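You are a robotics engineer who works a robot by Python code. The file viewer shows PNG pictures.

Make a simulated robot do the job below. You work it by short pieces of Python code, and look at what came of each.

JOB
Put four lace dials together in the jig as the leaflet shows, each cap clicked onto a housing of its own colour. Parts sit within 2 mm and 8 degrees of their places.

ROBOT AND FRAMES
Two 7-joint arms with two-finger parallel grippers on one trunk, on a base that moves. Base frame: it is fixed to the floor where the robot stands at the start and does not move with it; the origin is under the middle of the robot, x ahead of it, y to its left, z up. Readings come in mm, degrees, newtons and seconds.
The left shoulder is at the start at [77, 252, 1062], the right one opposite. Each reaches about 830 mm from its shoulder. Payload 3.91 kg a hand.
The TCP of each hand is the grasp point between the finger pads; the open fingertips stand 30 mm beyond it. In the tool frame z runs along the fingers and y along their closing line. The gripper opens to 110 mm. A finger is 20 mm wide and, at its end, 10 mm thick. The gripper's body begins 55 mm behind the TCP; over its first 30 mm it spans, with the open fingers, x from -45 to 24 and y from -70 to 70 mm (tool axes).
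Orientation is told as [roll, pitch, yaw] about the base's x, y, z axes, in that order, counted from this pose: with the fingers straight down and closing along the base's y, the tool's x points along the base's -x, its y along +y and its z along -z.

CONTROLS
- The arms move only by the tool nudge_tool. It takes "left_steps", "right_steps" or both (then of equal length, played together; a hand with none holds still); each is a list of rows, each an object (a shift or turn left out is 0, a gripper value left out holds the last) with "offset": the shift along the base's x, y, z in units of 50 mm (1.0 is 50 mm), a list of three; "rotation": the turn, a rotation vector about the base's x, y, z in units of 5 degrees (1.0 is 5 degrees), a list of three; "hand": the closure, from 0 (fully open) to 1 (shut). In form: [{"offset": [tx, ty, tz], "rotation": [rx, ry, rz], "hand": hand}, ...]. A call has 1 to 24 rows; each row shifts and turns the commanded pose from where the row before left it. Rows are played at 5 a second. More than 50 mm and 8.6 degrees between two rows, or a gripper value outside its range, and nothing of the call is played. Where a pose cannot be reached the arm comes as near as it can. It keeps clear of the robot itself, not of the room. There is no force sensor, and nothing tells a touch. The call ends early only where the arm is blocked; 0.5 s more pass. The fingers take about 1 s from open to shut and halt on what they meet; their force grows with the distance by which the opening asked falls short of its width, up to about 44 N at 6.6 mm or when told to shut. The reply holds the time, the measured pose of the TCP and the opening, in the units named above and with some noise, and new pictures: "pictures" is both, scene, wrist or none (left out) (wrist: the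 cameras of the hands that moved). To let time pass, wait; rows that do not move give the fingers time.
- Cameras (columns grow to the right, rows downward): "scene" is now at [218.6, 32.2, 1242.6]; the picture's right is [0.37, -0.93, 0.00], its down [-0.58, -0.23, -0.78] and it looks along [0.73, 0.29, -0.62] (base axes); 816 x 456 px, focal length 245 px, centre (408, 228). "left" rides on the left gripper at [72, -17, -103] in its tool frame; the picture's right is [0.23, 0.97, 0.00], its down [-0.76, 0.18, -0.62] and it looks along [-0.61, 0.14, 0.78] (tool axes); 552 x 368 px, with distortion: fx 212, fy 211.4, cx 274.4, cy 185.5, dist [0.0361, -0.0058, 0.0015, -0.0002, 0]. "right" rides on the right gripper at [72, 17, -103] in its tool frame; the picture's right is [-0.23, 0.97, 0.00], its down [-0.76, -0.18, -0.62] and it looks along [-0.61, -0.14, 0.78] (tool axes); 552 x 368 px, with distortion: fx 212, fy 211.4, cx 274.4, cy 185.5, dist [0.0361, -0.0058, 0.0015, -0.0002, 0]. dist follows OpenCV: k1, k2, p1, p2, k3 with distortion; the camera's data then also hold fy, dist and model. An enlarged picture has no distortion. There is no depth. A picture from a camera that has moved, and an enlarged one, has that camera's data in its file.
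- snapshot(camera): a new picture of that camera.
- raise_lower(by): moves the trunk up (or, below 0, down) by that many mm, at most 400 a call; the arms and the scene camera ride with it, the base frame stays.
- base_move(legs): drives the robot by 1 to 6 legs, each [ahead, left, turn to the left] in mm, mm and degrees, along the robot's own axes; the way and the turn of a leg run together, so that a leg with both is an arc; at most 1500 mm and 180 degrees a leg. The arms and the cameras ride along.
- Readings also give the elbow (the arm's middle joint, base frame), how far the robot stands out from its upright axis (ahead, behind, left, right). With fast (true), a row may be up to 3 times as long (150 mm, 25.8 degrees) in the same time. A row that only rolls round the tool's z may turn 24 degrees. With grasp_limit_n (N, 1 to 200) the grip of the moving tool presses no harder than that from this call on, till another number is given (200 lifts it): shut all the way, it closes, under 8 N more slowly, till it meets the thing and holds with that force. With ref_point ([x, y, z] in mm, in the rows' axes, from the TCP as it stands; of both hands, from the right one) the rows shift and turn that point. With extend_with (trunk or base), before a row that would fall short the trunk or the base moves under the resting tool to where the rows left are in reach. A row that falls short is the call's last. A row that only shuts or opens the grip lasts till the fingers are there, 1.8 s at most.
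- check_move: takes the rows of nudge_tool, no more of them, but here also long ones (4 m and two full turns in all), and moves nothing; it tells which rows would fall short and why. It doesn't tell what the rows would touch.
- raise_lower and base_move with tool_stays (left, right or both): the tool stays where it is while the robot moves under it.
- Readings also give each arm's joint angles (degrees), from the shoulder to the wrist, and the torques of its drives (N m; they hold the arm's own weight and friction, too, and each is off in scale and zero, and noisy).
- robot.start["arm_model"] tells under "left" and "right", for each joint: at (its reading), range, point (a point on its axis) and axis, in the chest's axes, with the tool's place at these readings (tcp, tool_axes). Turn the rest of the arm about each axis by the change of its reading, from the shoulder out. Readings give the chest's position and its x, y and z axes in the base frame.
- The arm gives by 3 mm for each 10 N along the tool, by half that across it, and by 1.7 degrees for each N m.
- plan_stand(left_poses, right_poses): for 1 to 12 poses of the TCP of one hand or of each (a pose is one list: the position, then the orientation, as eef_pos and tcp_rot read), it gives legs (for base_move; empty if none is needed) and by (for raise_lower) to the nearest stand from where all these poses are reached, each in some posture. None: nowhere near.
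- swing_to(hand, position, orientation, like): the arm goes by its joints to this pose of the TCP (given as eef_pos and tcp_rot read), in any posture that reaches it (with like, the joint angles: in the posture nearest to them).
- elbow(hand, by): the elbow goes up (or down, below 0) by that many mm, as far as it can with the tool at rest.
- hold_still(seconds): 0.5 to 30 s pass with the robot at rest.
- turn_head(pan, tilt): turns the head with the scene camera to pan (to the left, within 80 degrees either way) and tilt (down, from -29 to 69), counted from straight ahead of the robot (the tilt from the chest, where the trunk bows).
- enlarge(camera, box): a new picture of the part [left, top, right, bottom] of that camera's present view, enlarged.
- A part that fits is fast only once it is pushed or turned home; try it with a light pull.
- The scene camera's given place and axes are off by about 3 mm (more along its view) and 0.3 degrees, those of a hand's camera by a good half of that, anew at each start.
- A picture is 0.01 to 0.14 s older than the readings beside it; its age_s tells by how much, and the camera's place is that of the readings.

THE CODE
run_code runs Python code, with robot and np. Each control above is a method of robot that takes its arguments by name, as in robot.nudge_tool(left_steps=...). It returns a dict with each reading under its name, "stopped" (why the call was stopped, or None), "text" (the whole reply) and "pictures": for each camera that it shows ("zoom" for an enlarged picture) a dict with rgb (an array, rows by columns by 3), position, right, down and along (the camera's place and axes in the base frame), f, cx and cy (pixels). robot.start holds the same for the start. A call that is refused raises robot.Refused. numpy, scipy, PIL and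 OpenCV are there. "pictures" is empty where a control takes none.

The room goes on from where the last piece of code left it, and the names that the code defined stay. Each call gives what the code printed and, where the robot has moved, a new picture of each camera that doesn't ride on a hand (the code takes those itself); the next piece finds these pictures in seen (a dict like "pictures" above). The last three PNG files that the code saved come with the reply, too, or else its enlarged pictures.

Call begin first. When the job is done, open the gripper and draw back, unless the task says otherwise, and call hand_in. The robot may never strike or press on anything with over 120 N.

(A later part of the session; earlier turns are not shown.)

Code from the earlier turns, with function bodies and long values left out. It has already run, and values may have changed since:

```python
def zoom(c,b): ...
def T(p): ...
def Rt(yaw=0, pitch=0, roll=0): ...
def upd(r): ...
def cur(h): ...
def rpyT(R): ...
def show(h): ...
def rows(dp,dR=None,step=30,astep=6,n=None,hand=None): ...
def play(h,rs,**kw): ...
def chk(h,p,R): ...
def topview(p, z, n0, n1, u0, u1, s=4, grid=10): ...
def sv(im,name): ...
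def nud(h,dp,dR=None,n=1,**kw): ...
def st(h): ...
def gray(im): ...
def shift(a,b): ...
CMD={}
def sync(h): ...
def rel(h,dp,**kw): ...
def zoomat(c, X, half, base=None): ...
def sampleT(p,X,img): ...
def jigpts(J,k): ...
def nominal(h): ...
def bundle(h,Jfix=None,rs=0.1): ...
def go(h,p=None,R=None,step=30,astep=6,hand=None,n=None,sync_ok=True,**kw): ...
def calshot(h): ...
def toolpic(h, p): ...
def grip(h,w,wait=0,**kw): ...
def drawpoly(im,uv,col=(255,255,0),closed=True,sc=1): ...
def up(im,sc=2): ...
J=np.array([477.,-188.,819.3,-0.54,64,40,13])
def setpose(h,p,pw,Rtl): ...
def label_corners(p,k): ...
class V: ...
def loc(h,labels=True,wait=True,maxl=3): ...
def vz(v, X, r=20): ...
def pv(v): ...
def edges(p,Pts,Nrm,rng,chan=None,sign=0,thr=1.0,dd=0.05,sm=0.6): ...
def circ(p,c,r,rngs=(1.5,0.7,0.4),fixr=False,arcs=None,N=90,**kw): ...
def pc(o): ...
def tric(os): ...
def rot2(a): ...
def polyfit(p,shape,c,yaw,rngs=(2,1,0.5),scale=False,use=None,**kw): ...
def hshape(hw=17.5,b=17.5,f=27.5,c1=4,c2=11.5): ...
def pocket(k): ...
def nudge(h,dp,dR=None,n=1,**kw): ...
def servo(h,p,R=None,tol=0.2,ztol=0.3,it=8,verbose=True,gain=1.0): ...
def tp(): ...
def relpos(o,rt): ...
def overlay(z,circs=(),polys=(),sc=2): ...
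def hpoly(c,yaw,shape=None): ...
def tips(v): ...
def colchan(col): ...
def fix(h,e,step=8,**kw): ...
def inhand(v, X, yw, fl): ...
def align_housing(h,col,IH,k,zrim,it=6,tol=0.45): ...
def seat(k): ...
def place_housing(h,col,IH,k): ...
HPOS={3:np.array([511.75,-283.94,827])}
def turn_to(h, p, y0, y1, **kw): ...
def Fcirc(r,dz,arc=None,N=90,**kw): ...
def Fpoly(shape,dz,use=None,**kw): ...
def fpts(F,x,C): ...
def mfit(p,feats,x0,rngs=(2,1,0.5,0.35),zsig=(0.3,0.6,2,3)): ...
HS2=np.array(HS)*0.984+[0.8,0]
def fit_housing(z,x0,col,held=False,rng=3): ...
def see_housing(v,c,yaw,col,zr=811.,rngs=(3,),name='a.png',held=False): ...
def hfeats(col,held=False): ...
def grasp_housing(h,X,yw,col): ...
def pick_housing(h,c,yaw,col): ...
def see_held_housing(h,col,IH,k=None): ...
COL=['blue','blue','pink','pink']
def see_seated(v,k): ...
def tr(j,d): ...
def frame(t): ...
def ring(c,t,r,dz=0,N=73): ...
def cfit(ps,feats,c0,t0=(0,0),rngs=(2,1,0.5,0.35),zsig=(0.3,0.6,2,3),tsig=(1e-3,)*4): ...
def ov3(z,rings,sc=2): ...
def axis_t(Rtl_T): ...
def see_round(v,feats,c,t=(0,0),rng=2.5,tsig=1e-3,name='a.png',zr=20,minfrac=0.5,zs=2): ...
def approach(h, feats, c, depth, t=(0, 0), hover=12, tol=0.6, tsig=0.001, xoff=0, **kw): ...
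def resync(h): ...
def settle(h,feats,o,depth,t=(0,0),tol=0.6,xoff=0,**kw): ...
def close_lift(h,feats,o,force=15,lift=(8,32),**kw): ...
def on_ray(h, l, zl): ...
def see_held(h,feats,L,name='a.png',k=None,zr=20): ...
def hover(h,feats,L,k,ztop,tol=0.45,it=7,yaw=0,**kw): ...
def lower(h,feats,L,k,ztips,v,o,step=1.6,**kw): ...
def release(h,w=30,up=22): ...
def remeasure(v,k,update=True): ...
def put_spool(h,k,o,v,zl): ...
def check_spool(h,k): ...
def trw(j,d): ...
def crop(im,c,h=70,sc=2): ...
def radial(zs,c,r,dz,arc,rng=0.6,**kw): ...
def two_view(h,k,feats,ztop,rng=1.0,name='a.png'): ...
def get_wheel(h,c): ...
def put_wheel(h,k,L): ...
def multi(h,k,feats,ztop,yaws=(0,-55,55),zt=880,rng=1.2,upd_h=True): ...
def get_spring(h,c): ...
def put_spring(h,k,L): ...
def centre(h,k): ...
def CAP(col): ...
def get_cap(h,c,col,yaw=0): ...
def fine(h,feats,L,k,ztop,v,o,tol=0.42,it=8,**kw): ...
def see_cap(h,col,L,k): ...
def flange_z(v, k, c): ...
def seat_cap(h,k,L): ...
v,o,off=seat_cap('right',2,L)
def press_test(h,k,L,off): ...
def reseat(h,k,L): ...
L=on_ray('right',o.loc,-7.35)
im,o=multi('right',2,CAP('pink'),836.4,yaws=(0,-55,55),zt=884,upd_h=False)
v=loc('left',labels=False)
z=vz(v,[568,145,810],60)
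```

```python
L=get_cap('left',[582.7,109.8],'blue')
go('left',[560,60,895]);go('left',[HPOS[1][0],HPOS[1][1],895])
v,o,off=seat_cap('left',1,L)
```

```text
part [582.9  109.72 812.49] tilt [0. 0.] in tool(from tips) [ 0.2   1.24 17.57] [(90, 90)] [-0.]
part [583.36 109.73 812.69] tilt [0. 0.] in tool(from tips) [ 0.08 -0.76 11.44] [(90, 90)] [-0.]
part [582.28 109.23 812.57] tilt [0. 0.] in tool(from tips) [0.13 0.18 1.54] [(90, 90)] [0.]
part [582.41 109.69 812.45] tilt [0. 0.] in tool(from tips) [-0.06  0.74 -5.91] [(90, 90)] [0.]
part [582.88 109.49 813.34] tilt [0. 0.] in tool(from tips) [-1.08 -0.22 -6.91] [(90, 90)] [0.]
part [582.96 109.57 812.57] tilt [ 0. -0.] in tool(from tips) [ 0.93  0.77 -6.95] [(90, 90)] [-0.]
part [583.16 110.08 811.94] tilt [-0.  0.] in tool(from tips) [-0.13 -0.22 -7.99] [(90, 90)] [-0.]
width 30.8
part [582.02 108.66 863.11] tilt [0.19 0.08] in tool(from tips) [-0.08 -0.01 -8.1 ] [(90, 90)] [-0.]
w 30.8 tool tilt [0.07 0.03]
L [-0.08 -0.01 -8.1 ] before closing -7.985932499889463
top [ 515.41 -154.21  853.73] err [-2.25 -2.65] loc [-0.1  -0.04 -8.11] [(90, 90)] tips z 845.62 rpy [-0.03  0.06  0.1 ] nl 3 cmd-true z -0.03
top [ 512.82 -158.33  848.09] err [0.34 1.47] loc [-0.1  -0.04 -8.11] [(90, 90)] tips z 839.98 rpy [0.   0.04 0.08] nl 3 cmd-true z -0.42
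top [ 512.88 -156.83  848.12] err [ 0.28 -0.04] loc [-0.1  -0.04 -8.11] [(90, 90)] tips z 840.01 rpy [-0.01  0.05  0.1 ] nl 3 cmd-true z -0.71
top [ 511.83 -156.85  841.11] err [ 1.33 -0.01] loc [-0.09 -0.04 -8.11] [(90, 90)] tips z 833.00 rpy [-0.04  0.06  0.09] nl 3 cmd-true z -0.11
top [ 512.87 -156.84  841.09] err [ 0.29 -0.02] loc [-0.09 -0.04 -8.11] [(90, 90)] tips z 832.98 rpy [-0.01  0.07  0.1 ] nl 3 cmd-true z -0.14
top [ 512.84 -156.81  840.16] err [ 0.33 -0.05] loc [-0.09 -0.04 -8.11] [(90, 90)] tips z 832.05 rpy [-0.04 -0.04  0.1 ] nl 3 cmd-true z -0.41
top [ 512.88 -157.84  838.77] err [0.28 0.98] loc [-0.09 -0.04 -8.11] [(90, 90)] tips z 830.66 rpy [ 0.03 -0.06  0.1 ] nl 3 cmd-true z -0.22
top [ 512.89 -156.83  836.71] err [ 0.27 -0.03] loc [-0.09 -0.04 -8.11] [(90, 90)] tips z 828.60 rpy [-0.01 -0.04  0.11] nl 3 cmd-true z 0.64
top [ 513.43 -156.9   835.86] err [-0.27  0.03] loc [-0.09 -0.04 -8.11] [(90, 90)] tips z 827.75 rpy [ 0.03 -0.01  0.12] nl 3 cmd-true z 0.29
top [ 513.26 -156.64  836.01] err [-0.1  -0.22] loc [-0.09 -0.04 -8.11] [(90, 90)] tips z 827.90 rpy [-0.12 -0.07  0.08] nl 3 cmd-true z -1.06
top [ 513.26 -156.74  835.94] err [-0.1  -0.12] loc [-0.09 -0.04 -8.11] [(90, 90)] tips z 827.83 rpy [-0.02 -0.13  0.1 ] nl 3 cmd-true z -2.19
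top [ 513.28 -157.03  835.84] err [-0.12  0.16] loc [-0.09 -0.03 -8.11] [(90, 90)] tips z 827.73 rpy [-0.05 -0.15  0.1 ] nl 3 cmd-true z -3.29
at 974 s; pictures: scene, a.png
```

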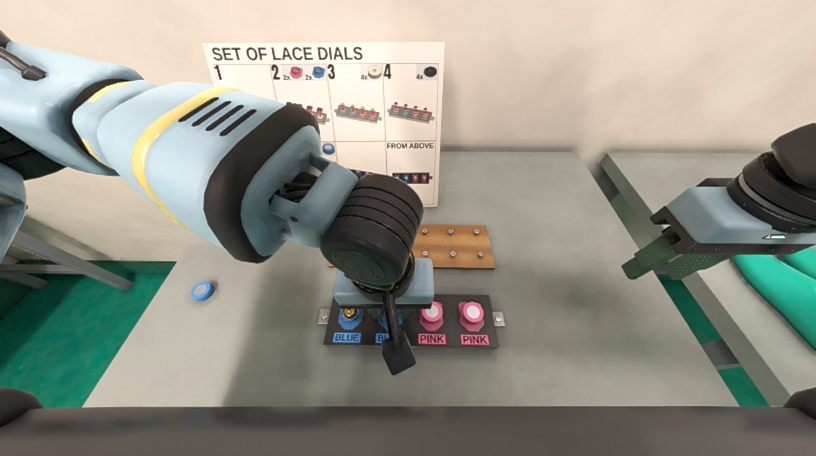

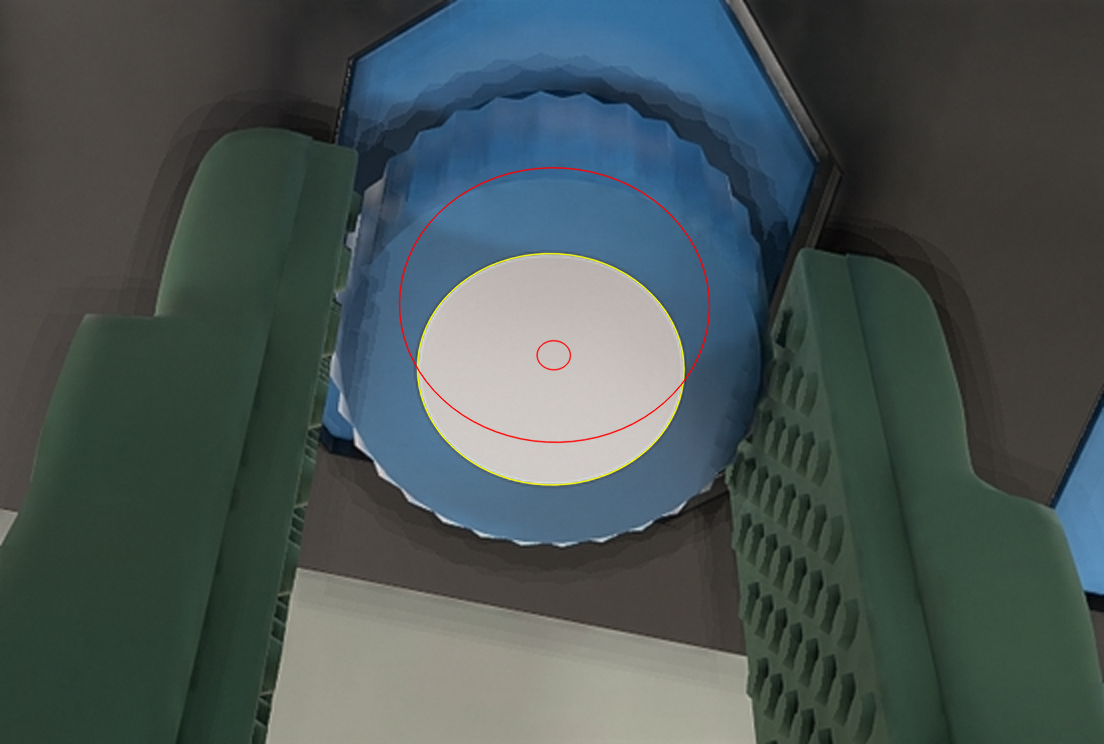

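```python
v,o=press_test('left',1,L,off)
if o.c[2]>836.8:
    L=on_ray('left',o.loc,L[2]);v,o=reseat('left',1,L)
```

```text
top [ 513.05 -156.86  836.18] tilt [-0.01  0.21] loc [ 0.11 -0.08 -8.45] 90 tips z 827.74 rpy [-0.16 -0.22 -0.42] nl 3 cmd-true [-0.9  -1.38 -3.29] [11.6, 1.66, 3.8, 0.02]
top [ 513.06 -157.15  836.09] tilt [-0.1   0.11] loc [ 0.1  -0.07 -8.43] 90 tips z 827.65 rpy [-0.07 -0.3  -0.39] nl 3 cmd-true [-0.87 -1.05 -5.41] [10.44, 0.43, 2.59, 0.02]
top [ 513.27 -157.21  835.96] tilt [0.01 0.1 ] loc [ 0.1  -0.07 -8.44] 90 tips z 827.52 rpy [-0.05 -0.2  -0.41] nl 3 cmd-true [-1.12 -0.98 -7.48] [9.28, 0.25, 1.77, -0.55]
top [ 513.26 -157.07  835.96] tilt [-0.11  0.17] loc [ 0.1  -0.07 -8.44] 90 tips z 827.52 rpy [-0.15 -0.33 -0.37] nl 3 cmd-true [-1.05 -1.16 -9.68] [7.82, 0.07, 0.31, 0.12]
top [ 513.25 -157.26  835.86] tilt [-0.06  0.03] loc [ 0.07 -0.07 -8.49] 90 tips z 827.37 rpy [-0.07 -0.38 -0.33] nl 3 cmd-true [ -1.    -0.93 -11.73] [6.29, -0.54, -0.75, 0.19]
top [ 513.2  -156.74  836.2 ] tilt [0.15 0.08] loc [ 0.07 -0.08 -8.48] 90 tips z 827.72 rpy [-0.15 -0.18 -0.42] nl 3 cmd-true [-1.03 -1.49 -1.29] [12.1, 1.86, 4.35, -0.3]
top [ 512.51 -156.86  836.45] tilt [-0.01 -0.01] loc [ 0.06 -0.08 -8.46] 90 tips z 827.99 rpy [-0.06 -0.27 -0.37] nl 3 cmd-true [-0.29 -1.33 -0.65] [12.47, 1.37, 5.1, 0.12]
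   flange apparent minus cap shift [0.13 0.07] 59
top [ 512.37 -156.86  836.78] tilt [ 0.15 -0.02] loc [ 0.06 -0.07 -8.46] 90 tips z 828.31 rpy [-0.03 -0.14 -0.4 ] nl 3 cmd-true [-0.2  -1.32 -0.08] [13.9, 2.36, 6.44, -0.49]
   flange apparent minus cap shift [0.23 0.12] 59
top [ 513.38 -156.85  836.81] tilt [ 0.18 -0.07] loc [ 0.06 -0.08 -8.47] 90 tips z 828.34 rpy [-0.04 -0.13 -0.39] nl 3 cmd-true [-1.22 -1.34  0.79] [14.19, 1.53, 6.5, -0.83]
   flange apparent minus cap shift [-0.2  -0.14] 58
top [ 513.36 -156.9   837.88] tilt [ 0.16 -0.  ] loc [ 0.08 -0.08 -8.5 ] 90 tips z 829.38 rpy [-0.02 -0.15 -0.38] nl 3 cmd-true [-1.2  -1.29  0.65] [14.34, 2.46, 6.81, -0.6]
   flange apparent minus cap shift [0.07 0.03] 59
top [ 512.96 -156.88  836.71] tilt [0.18 0.01] loc [ 0.05 -0.08 -8.46] 90 tips z 828.25 rpy [-0.06 -0.11 -0.39] nl 3 cmd-true [-0.8  -1.31  0.38] [14.08, 2.29, 6.46, -0.81]
top [ 512.63 -156.99  836.42] tilt [0.07 0.04] loc [ 0.06 -0.08 -8.47] 90 tips z 827.95 rpy [-0.08 -0.21 -0.35] nl 3 cmd-true [-0.44 -1.21 -0.72] [12.56, 1.62, 5.32, -0.65]
top [ 512.81 -157.13  836.33] tilt [0.08 0.01] loc [ 0.06 -0.07 -8.47] 90 tips z 827.87 rpy [-0.06 -0.21 -0.34] nl 3 cmd-true [-0.61 -1.06 -2.04] [12.39, 1.33, 4.89, -0.36]
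at 988 s; pictures: scene, pull1.png
```

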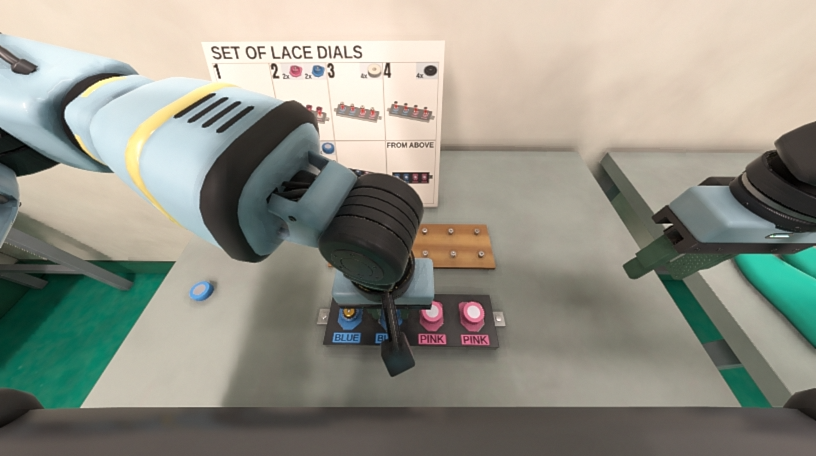

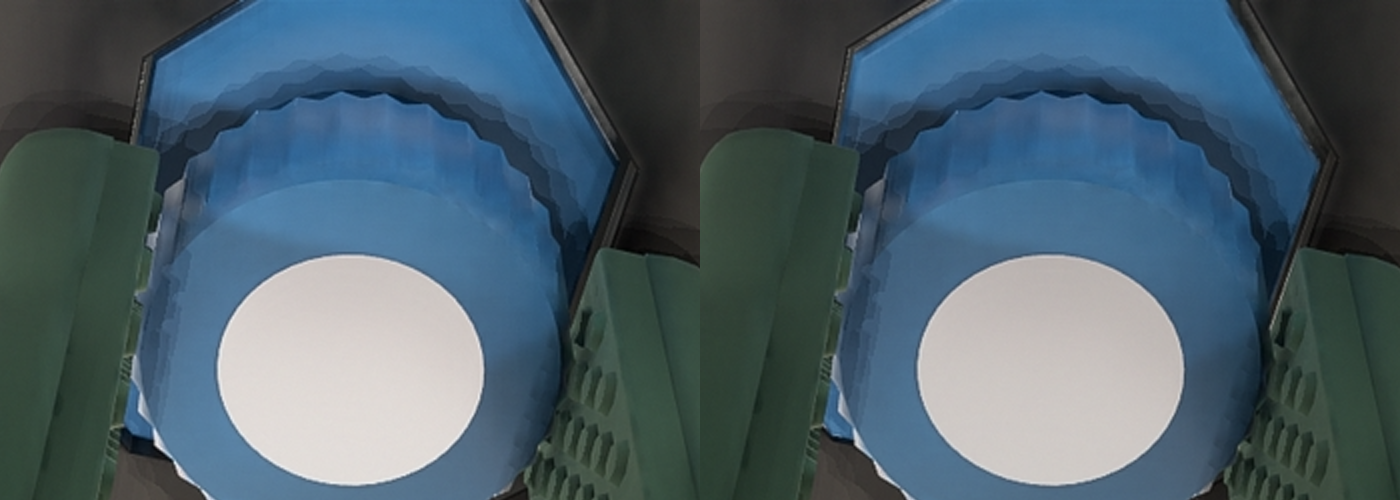

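```python
L=on_ray('left',o.loc,-8.45)
nudge('left',[0,0,1.8]);v,o=see_cap('left','blue',L,1);im0=o.z['rgb']
nudge('left',[0,0,4.2],n=3);v,o=see_cap('left','blue',L,1);im1=o.z['rgb']
sv(np.hstack([up(i)[:560,200:900] for i in (im0,im1)]),'pullb.png')
```

```text
top [ 512.9  -157.11  836.55] tilt [ 0.14 -0.04] loc [ 0.06 -0.08 -8.48] 90 tips z 828.07 rpy [-0.03 -0.15 -0.35] nl 3 cmd-true [-0.73 -1.08 -0.44] [13.45, 1.89, 5.84, -0.73]
top [ 512.77 -156.05  840.4 ] tilt [ 0.12 -0.01] loc [ 0.09 -0.08 -8.52] 90 tips z 831.88 rpy [-0.07 -0.15 -0.4 ] nl 3 cmd-true [-0.62 -2.15 -0.05] [14.28, 2.09, 6.57, -0.78]
at 990 s; pictures: scene, pullb.png
```

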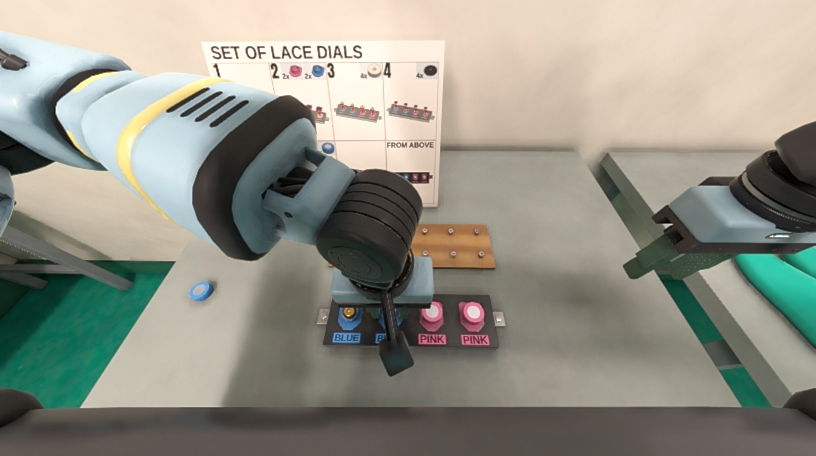

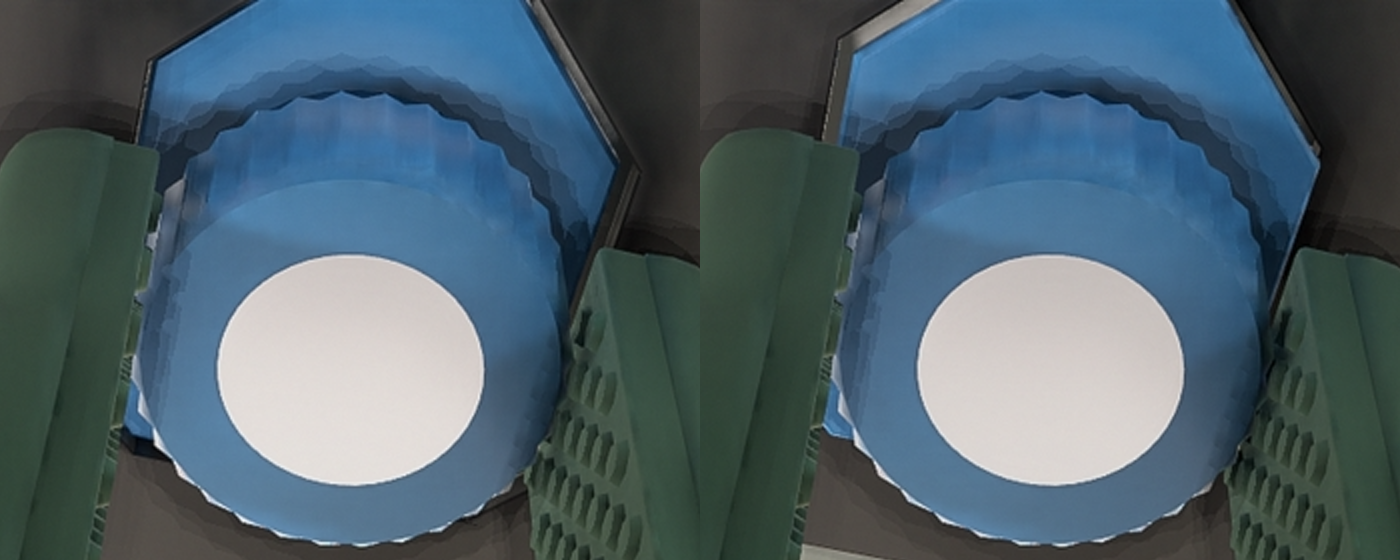

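```python
v,o=reseat('left',1,L)
if o.c[2]<836.8:
    release('left',46,up=24)
    im,o=multi('left',1,CAP('blue'),836.4,yaws=(0,-55,45),zt=884,upd_h=False);sv(up(im),'d1.png')
```

```text
top [ 512.79 -156.06  840.28] err [ 0.56 -0.17] loc [ 0.05 -0.07 -8.45] [(90, 90)] tips z 831.83 rpy [-0.07 -0.15 -0.4 ] nl 3 cmd-true z 0.00
top [ 512.83 -156.06  841.22] err [ 0.52 -0.17] loc [ 0.05 -0.07 -8.45] [(90, 90)] tips z 832.78 rpy [-0.06 -0.02 -0.38] nl 3 cmd-true z -0.02
top [ 513.81 -156.04  841.21] err [-0.46 -0.19] loc [ 0.05 -0.07 -8.45] [(90, 90)] tips z 832.76 rpy [-0.05 -0.13 -0.39] nl 3 cmd-true z -0.21
top [ 513.71 -156.07  839.27] err [-0.36 -0.16] loc [ 0.05 -0.07 -8.45] [(90, 90)] tips z 830.82 rpy [-0.06 -0.12 -0.39] nl 3 cmd-true z 0.43
top [ 513.63 -156.09  838.17] err [-0.28 -0.14] loc [ 0.05 -0.07 -8.45] [(90, 90)] tips z 829.73 rpy [-0.06 -0.03 -0.38] nl 3 cmd-true z 0.23
top [ 512.57 -156.12  837.19] err [ 0.78 -0.11] loc [ 0.05 -0.07 -8.45] [(90, 90)] tips z 828.74 rpy [-0.03 -0.12 -0.39] nl 3 cmd-true z -0.09
top [ 513.52 -156.28  836.46] err [-0.17  0.05] loc [ 0.05 -0.07 -8.45] [(90, 90)] tips z 828.01 rpy [-0.1  -0.14 -0.42] nl 3 cmd-true z -0.66
go: off by [ 2.44  2.56 -2.1 ] 0.55 None []
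1 top [ 513.86 -156.22  836.17] tilt [-0.36 -0.  ] off axis [0.51 0.01] fit 270/270 [3, 2, 1] housing vs seat [-0.1  0. ]
at 1006 s; pictures: scene, a.png
```

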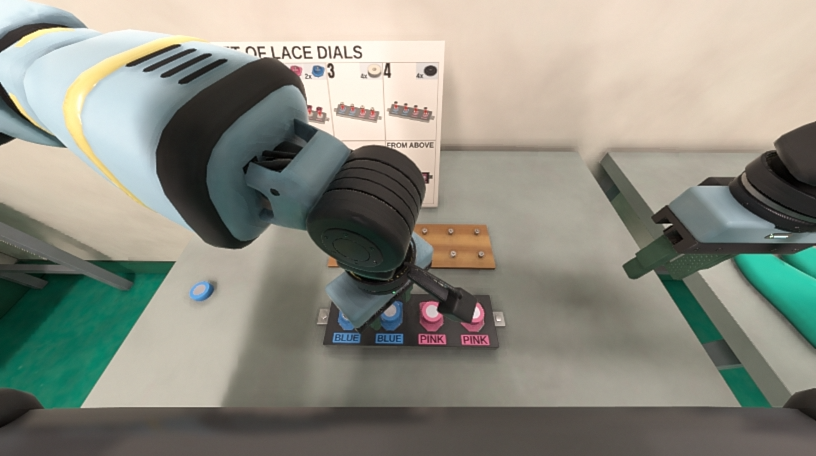

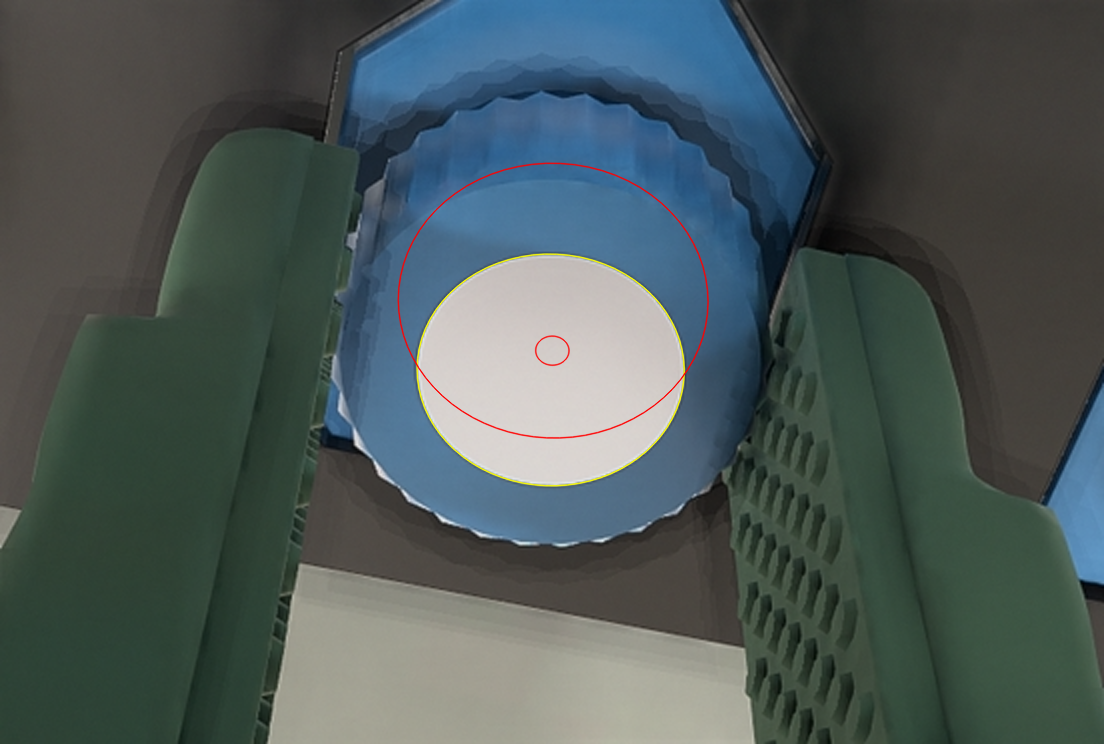

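```python
go('left',[530,-100,900],Rt(0));go('left',[554,150,895])
L=get_cap('left',[554.5,174.4],'blue')
go('left',[540,60,895]);go('left',[HPOS[0][0],HPOS[0][1],895])
v,o,off=seat_cap('left',0,L)
```

```text
part [554.9  174.56 811.73] tilt [0. 0.] in tool(from tips) [-2.24 -0.59 17.05] [(90, 90)] [0.]
part [554.32 173.29 812.  ] tilt [ 0. -0.] in tool(from tips) [-0.2  1.4 12. ] [(90, 90)] [0.]
part [555.46 173.92 812.61] tilt [0. 0.] in tool(from tips) [ 0.72 -0.1  12.05] [(90, 90)] [0.]
part [554.73 174.13 812.83] tilt [0. 0.] in tool(from tips) [-0.5   0.55  1.13] [(90, 90)] [0.]
part [555.25 174.85 812.38] tilt [0. 0.] in tool(from tips) [-0.38  0.61 -6.04] [(90, 90)] [-0.]
part [555.2  174.45 813.2 ] tilt [ 0. -0.] in tool(from tips) [-0.39  0.58 -7.08] [(90, 90)] [0.]
width 30.8
part [555.95 174.39 862.73] tilt [0.22 0.17] in tool(from tips) [-0.38 -0.01 -7.2 ] [(90, 90)] [0.]
w 30.8 tool tilt [0.09 0.04]
L [-0.38 -0.01 -7.2 ] before closing -7.07782605676949
top [515.36 -92.08 852.44] err [-1.7  -0.26] loc [-0.42 -0.04 -7.2 ] [(90, 90)] tips z 845.24 rpy [-0.08  0.1   0.06] nl 3 cmd-true z 1.26
top [512.83 -92.63 848.1 ] err [0.84 0.29] loc [-0.42 -0.05 -7.2 ] [(90, 90)] tips z 840.91 rpy [-0.07  0.1   0.03] nl 3 cmd-true z 0.86
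top [512.84 -92.61 848.13] err [0.82 0.27] loc [-0.42 -0.04 -7.2 ] [(90, 90)] tips z 840.93 rpy [-0.06  0.09  0.03] nl 3 cmd-true z 0.57
top [513.89 -91.56 848.02] err [-0.23 -0.78] loc [-0.42 -0.04 -7.2 ] [(90, 90)] tips z 840.83 rpy [-0.06  0.12  0.05] nl 3 cmd-true z 0.39
top [513.86 -92.11 842.64] err [-0.2  -0.23] loc [-0.42 -0.04 -7.2 ] [(90, 90)] tips z 835.45 rpy [-0.05  0.07  0.03] nl 3 cmd-true z -0.55
top [512.73 -93.08 841.61] err [0.93 0.74] loc [-0.42 -0.04 -7.2 ] [(90, 90)] tips z 834.41 rpy [-0.05  0.05  0.03] nl 3 cmd-true z -0.34
top [514.08 -91.64 841.04] err [-0.41 -0.7 ] loc [-0.42 -0.04 -7.2 ] [(90, 90)] tips z 833.84 rpy [-0.05  0.08  0.04] nl 3 cmd-true z -0.07
top [514.08 -91.68 841.02] err [-0.42 -0.66] loc [-0.42 -0.04 -7.2 ] [(90, 90)] tips z 833.82 rpy [-0.05  0.09  0.03] nl 3 cmd-true z -0.07
top [514.06 -92.75 840.98] err [-0.39  0.41] loc [-0.42 -0.04 -7.2 ] [(90, 90)] tips z 833.78 rpy [-0.07  0.04  0.02] nl 3 cmd-true z -0.04
top [512.99 -92.71 839.88] err [0.68 0.37] loc [-0.42 -0.04 -7.2 ] [(90, 90)] tips z 832.69 rpy [-0.09  0.08  0.03] nl 3 cmd-true z -0.15
top [512.95 -92.74 838.86] err [0.71 0.4 ] loc [-0.42 -0.04 -7.2 ] [(90, 90)] tips z 831.66 rpy [-0.09  0.06  0.02] nl 3 cmd-true z -0.32
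top [512.95 -92.76 836.79] err [0.72 0.42] loc [-0.42 -0.04 -7.2 ] [(90, 90)] tips z 829.60 rpy [-0.09  0.07  0.03] nl 3 cmd-true z 0.54
top [512.97 -92.74 836.85] err [0.7  0.41] loc [-0.42 -0.04 -7.2 ] [(90, 90)] tips z 829.65 rpy [-0.09  0.07  0.03] nl 3 cmd-true z -0.71
top [513.84 -92.11 836.23] err [-0.17 -0.22] loc [-0.42 -0.04 -7.2 ] [(90, 90)] tips z 829.03 rpy [-0.15  0.01  0.03] nl 3 cmd-true z -1.29
top [514.53 -92.22 836.15] err [-0.87 -0.12] loc [-0.42 -0.04 -7.2 ] [(90, 90)] tips z 828.95 rpy [-0.09  0.08  0.06] nl 3 cmd-true z -2.41
top [514.49 -92.82 835.97] err [-0.83  0.48] loc [-0.42 -0.03 -7.2 ] [(90, 90)] tips z 828.77 rpy [0.03 0.08 0.06] nl 3 cmd-true z -3.43
at 1044 s; pictures: scene, a.png
```

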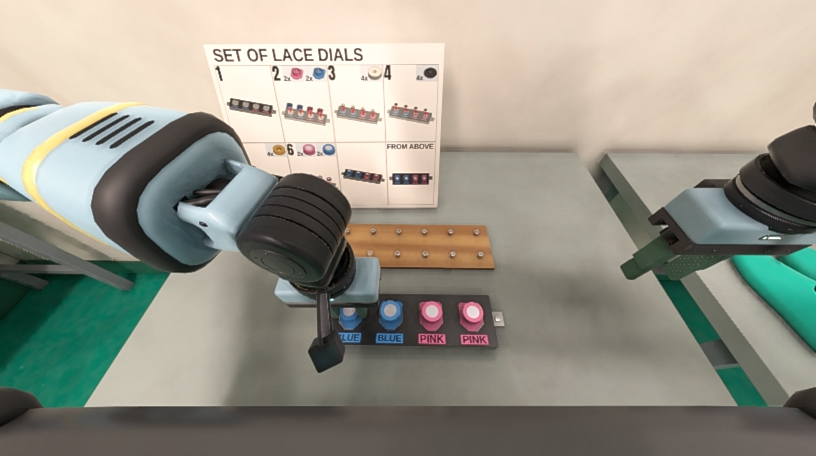

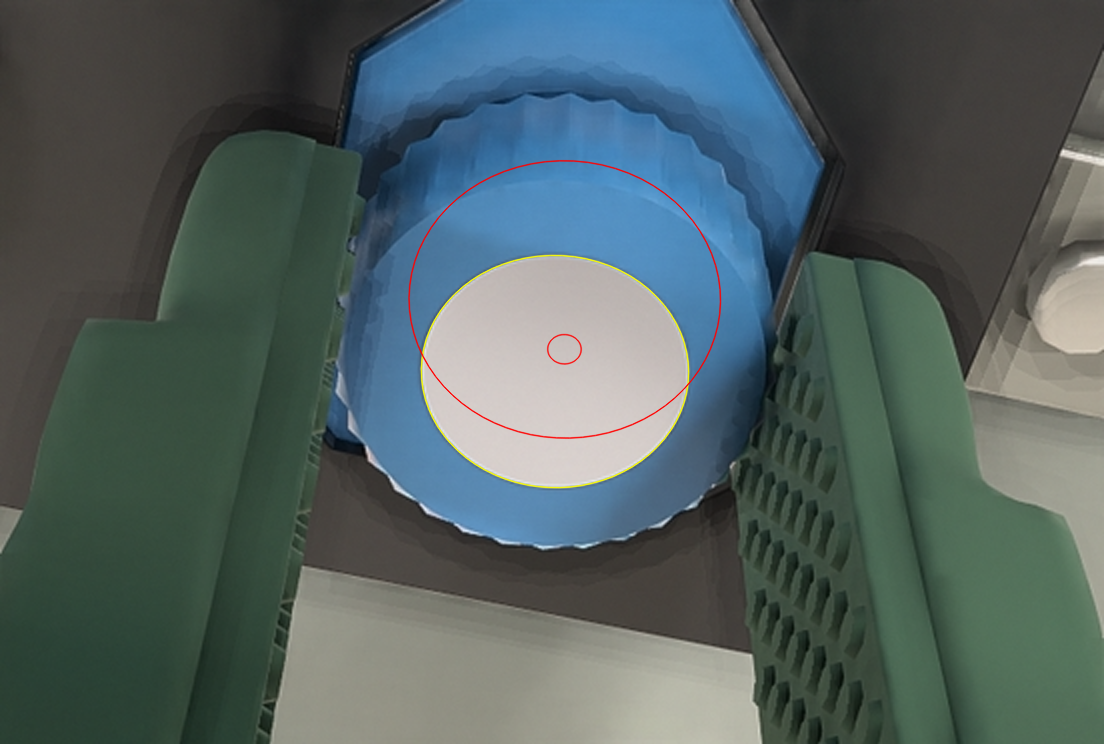

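```python
h='left';k=0;grip(h,0,grasp_limit_n=44)
nudge(h,[-0.5,0.2,0]);v,o=see_cap(h,'blue',L,k)
while (CMD[h][0]-v.p)[2]>off-10.6:
    nudge(h,[0,0,-2.2],n=2);v,o=see_cap(h,'blue',L,k)
    assert o.c[2]>833 and abs(o.loc[2]-L[2])<2
upd(robot.hold_still(seconds=0.5))
nudge(h,[0,0,off-0.5-(CMD[h][0]-v.p)[2]],n=3);v,o=see_cap(h,'blue',L,k);im0=o.z['rgb']
nudge(h,[0,0,4.4],n=3);v,o=see_cap(h,'blue',L,k);im1=o.z['rgb']
sv(np.hstack([up(i)[:560,200:900] for i in (im0,im1)]),'pull0.png')
```

```text
top [513.96 -93.03 836.14] tilt [-0.03  0.06] loc [-0.31 -0.06 -7.4 ] 90 tips z 828.74 rpy [-0.02 -0.2   0.1 ] nl 3 cmd-true [-0.28 -0.13 -3.4 ] [11.41, 0.33, 4.31, 0.15]
top [513.74 -92.99 836.15] tilt [-0.17  0.16] loc [-0.32 -0.06 -7.37] 90 tips z 828.77 rpy [-0.1  -0.32  0.07] nl 3 cmd-true [ 0.   -0.2  -5.63] [10.0, 0.53, 2.91, 0.33]
top [513.93 -92.94 836.06] tilt [-0.15  0.15] loc [-0.33 -0.06 -7.37] 90 tips z 828.69 rpy [-0.11 -0.28  0.04] nl 3 cmd-true [-0.2  -0.25 -7.75] [9.22, 0.56, 2.03, -0.19]
top [514.1  -92.96 836.03] tilt [-0.15  0.15] loc [-0.31 -0.06 -7.4 ] 90 tips z 828.63 rpy [-0.1  -0.32  0.04] nl 3 cmd-true [-0.37 -0.23 -9.89] [8.02, 0.07, 0.83, -0.46]
top [513.92 -93.22 835.91] tilt [-0.31  0.06] loc [-0.3  -0.06 -7.41] 90 tips z 828.50 rpy [ 0.01 -0.48  0.12] nl 3 cmd-true [ -0.13   0.08 -11.96] [5.95, -0.51, 0.02, 0.11]
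top [512.99 -92.25 836.43] tilt [0.11 0.09] loc [-0.3  -0.07 -7.41] 90 tips z 829.01 rpy [-0.02 -0.09  0.06] nl 3 cmd-true [ 0.64 -0.91 -1.04] [12.63, 0.88, 5.22, 0.31]
top [511.86 -92.07 840.41] tilt [0.9  0.06] loc [-0.33 -0.07 -7.49] 90 tips z 832.92 rpy [ 0.03 -0.03  0.07] nl 3 cmd-true [ 1.78 -1.08 -0.56] [13.74, 0.54, 6.42, -0.19]
at 1053 s; pictures: scene, pull0.png
```

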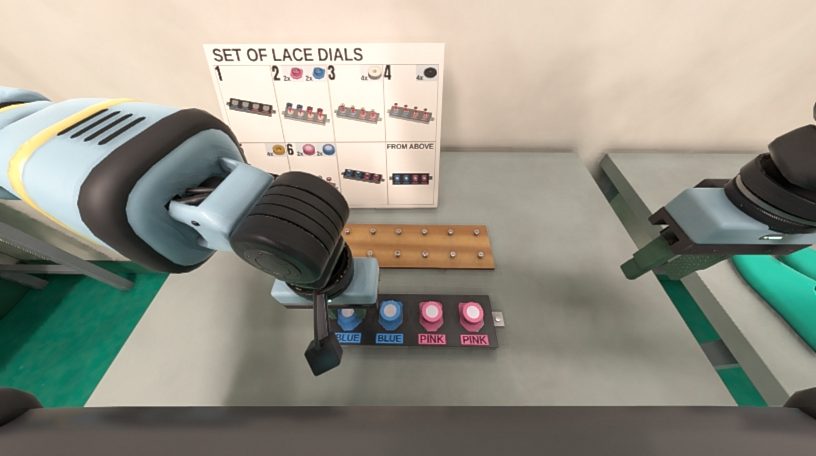

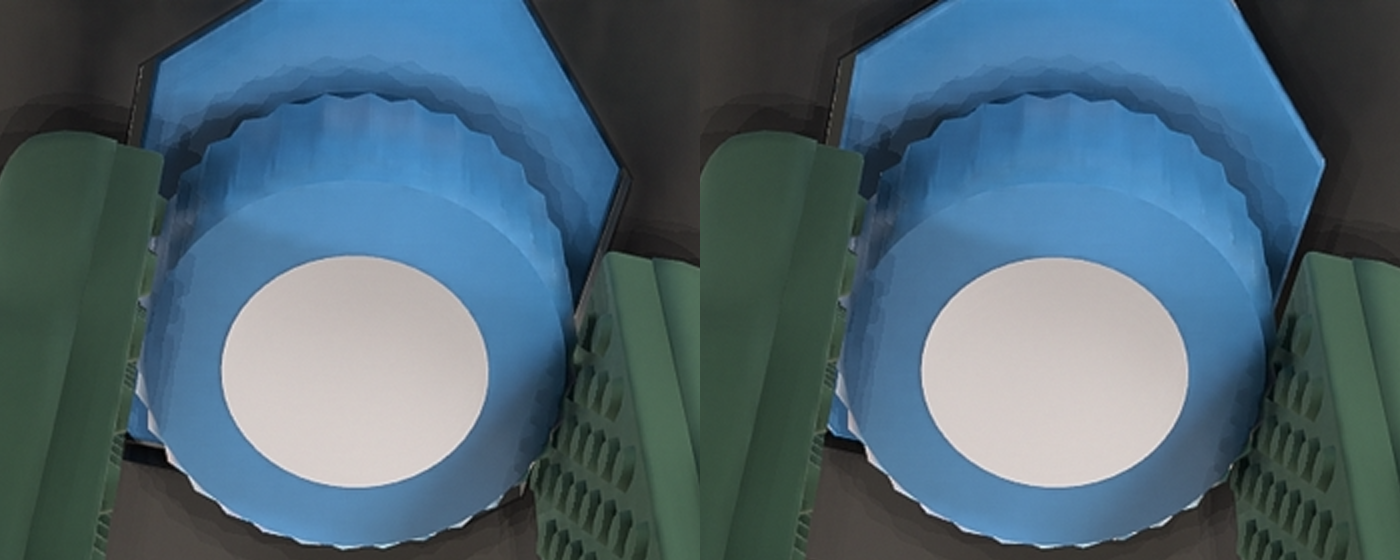

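```python
L=on_ray('left',o.loc,-7.4)
nudge('left',[0,0,1.2])
v,o=reseat('left',0,L)
if o.c[2]<836.8:
    release('left',46,up=24)
```

```text
top [512.95 -92.08 841.37] err [ 1.01 -0.16] loc [-0.36 -0.06 -7.39] [(90, 90)] tips z 833.98 rpy [ 0.02 -0.06  0.06] nl 3 cmd-true z -0.41
top [513.94 -92.02 841.41] err [ 0.01 -0.21] loc [-0.36 -0.06 -7.39] [(90, 90)] tips z 834.02 rpy [ 0.05 -0.04  0.07] nl 3 cmd-true z -0.78
top [514.83 -92.51 839.74] err [-0.87  0.28] loc [-0.28 -0.06 -7.41] [(90, 90)] tips z 832.33 rpy [ 0.01 -0.09  0.07] nl 3 cmd-true z -0.40
top [513.78 -92.55 839.7 ] err [0.17 0.32] loc [-0.27 -0.06 -7.41] [(90, 90)] tips z 832.29 rpy [ 0.02 -0.    0.06] nl 3 cmd-true z -1.65
top [513.8  -92.58 837.55] err [0.15 0.35] loc [-0.27 -0.06 -7.41] [(90, 90)] tips z 830.14 rpy [-0.    0.04  0.06] nl 3 cmd-true z -0.80
top [513.82 -92.64 836.81] err [0.13 0.41] loc [-0.28 -0.06 -7.41] [(90, 90)] tips z 829.40 rpy [0.03 0.05 0.06] nl 3 cmd-true z -1.36
top [513.75 -92.68 836.72] err [0.2  0.45] loc [-0.28 -0.06 -7.41] [(90, 90)] tips z 829.31 rpy [0.02 0.06 0.07] nl 3 cmd-true z -2.57
top [513.69 -92.8  836.52] err [0.26 0.57] loc [-0.28 -0.06 -7.41] [(90, 90)] tips z 829.11 rpy [0.02 0.11 0.07] nl 3 cmd-true z -3.67
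at 1064 s; pictures: scene, a.png
```

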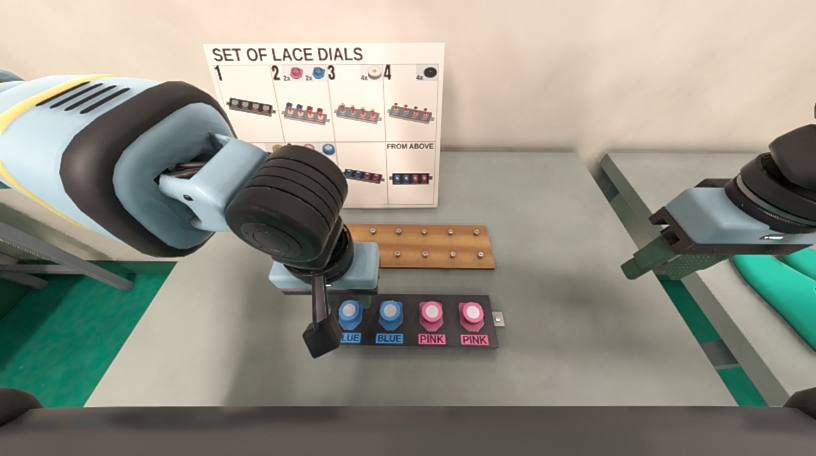

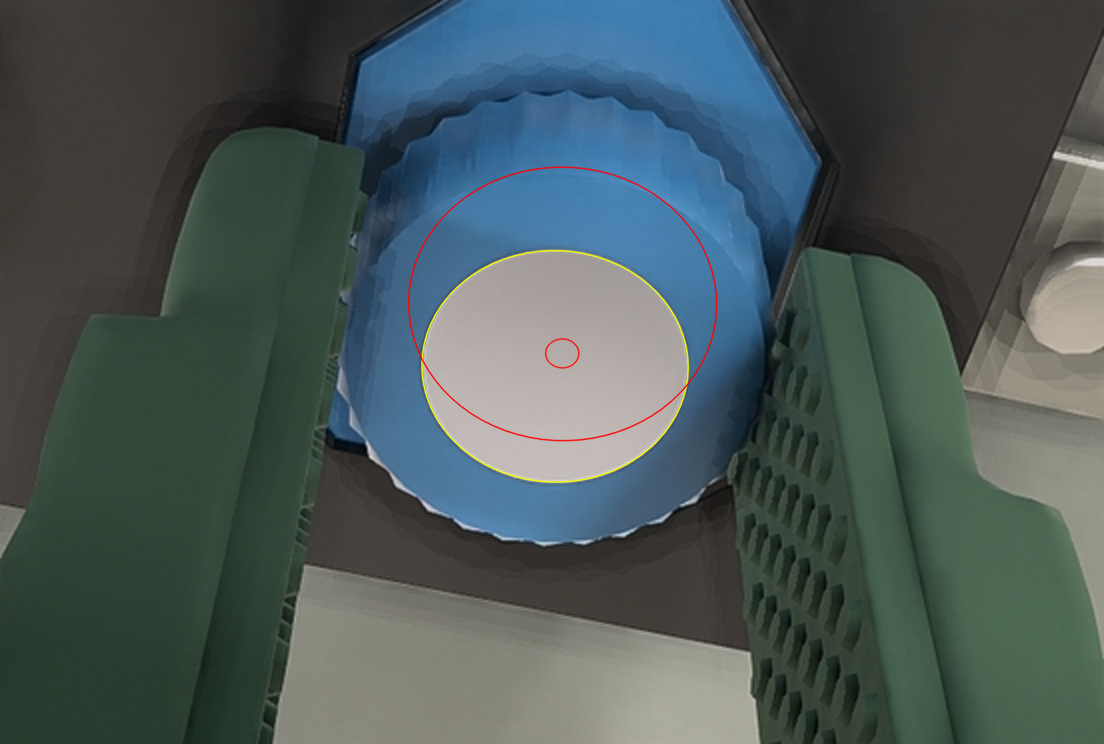

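```python
grip('left',90);ims=[]
for k in (0,1,2,3):
    im,o=multi('left',k,CAP(COL[k]),836.3,yaws=(-50,40,0),zt=886,upd_h=False)
    go('left',[seat(k)[0]+30,seat(k)[1],890],Rt(0));v=loc('left');z=vz(v,[seat(k)[0]-2,seat(k)[1],822],34)
    f=polyfit(z,HS2,[*o.c[:2],818.5],J[3],chan=colchan(COL[k]),sign=-1,rngs=(1.2,0.6,0.4))
    print('   cap vs seat',o.c[:2]-seat(k)[:2],'flange vs seat',f.c[:2]-seat(k)[:2],'yaw',round(f.yaw-J[3],2),f.n,v.nl)
    ims.append(z['rgb'])
sv(np.vstack([np.hstack(ims[:2]),np.hstack(ims[2:])]),'final1.png')
go('left',[530,-200,930]);go('left',[560,130,960]);grip('left',110);grip('right',110)
a=zoom('scene',[315,283,510,358]);b=zoom('scene',[338,158,436,198])
sv(np.vstack([a['rgb'],b['rgb']]),'final2.png')
```

```text
0 top [514.21 -92.71 836.13] tilt [-0.2  -0.05] off axis [ 0.26 -0.47] fit 270/270 [1, 1, 3] housing vs seat [-0.1  0. ]
   cap vs seat [ 0.16 -0.47] flange vs seat [ 0.06 -0.5 ] yaw 0.21 158 1
1 top [ 513.86 -156.2   836.19] tilt [-0.26  0.03] off axis [0.51 0.03] fit 270/270 [2, 1, 3] housing vs seat [-0.1  0. ]
   cap vs seat [0.41 0.03] flange vs seat [ 0.36 -0.21] yaw -0.35 151 2
2 top [ 512.78 -220.65  836.16] tilt [-0.22  0.08] off axis [ 0.03 -0.42] fit 270/270 [2, 1, 3] housing vs seat [-0.1  0. ]
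   cap vs seat [-0.07 -0.42] flange vs seat [-0.06 -0.58] yaw 0.07 154 3
3 top [ 512.   -283.64  836.19] tilt [-0.16  0.05] off axis [-0.05  0.11] fit 270/270 [2, 1, 3] housing vs seat [-0.2   0.48]
   cap vs seat [-0.25  0.59] flange vs seat [-0.28  0.35] yaw 0.02 152 3
at 1107 s; pictures: scene, final1.png, final2.png
```

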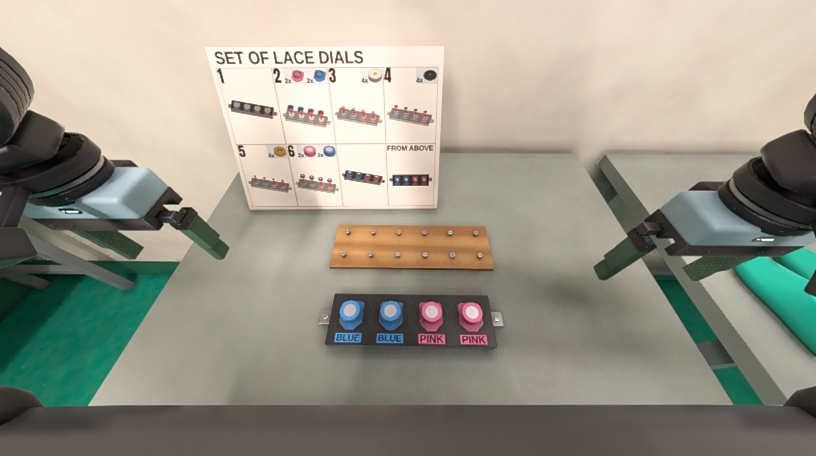

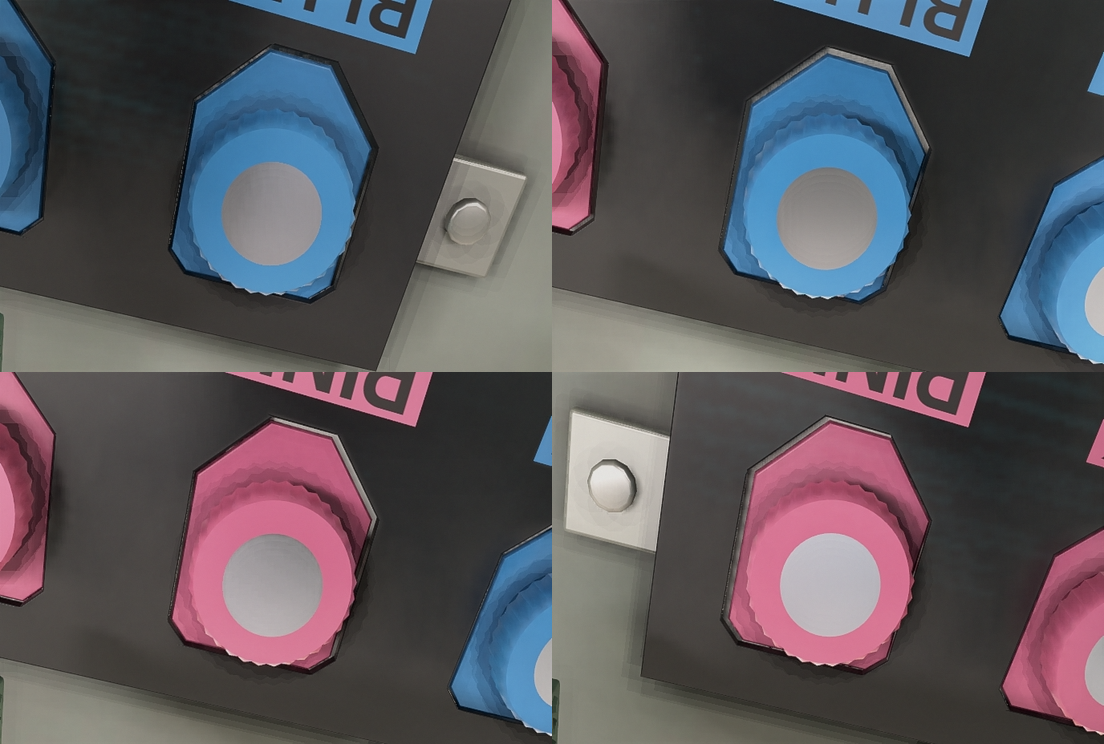

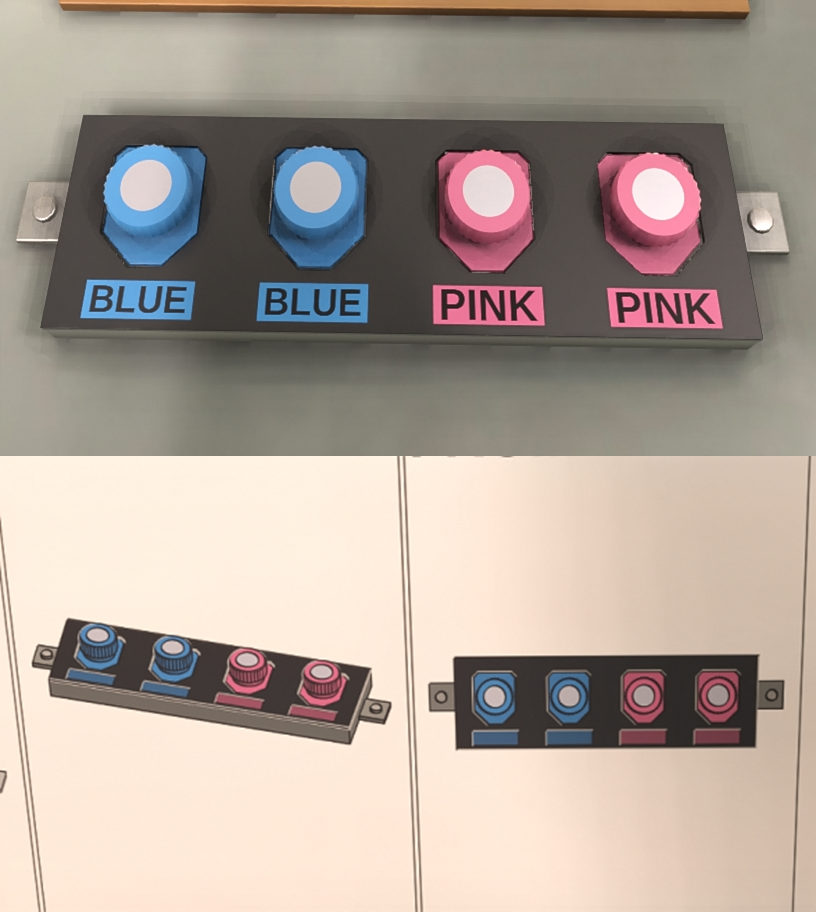

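Request:
hand_in()

```text
Handed in.
```

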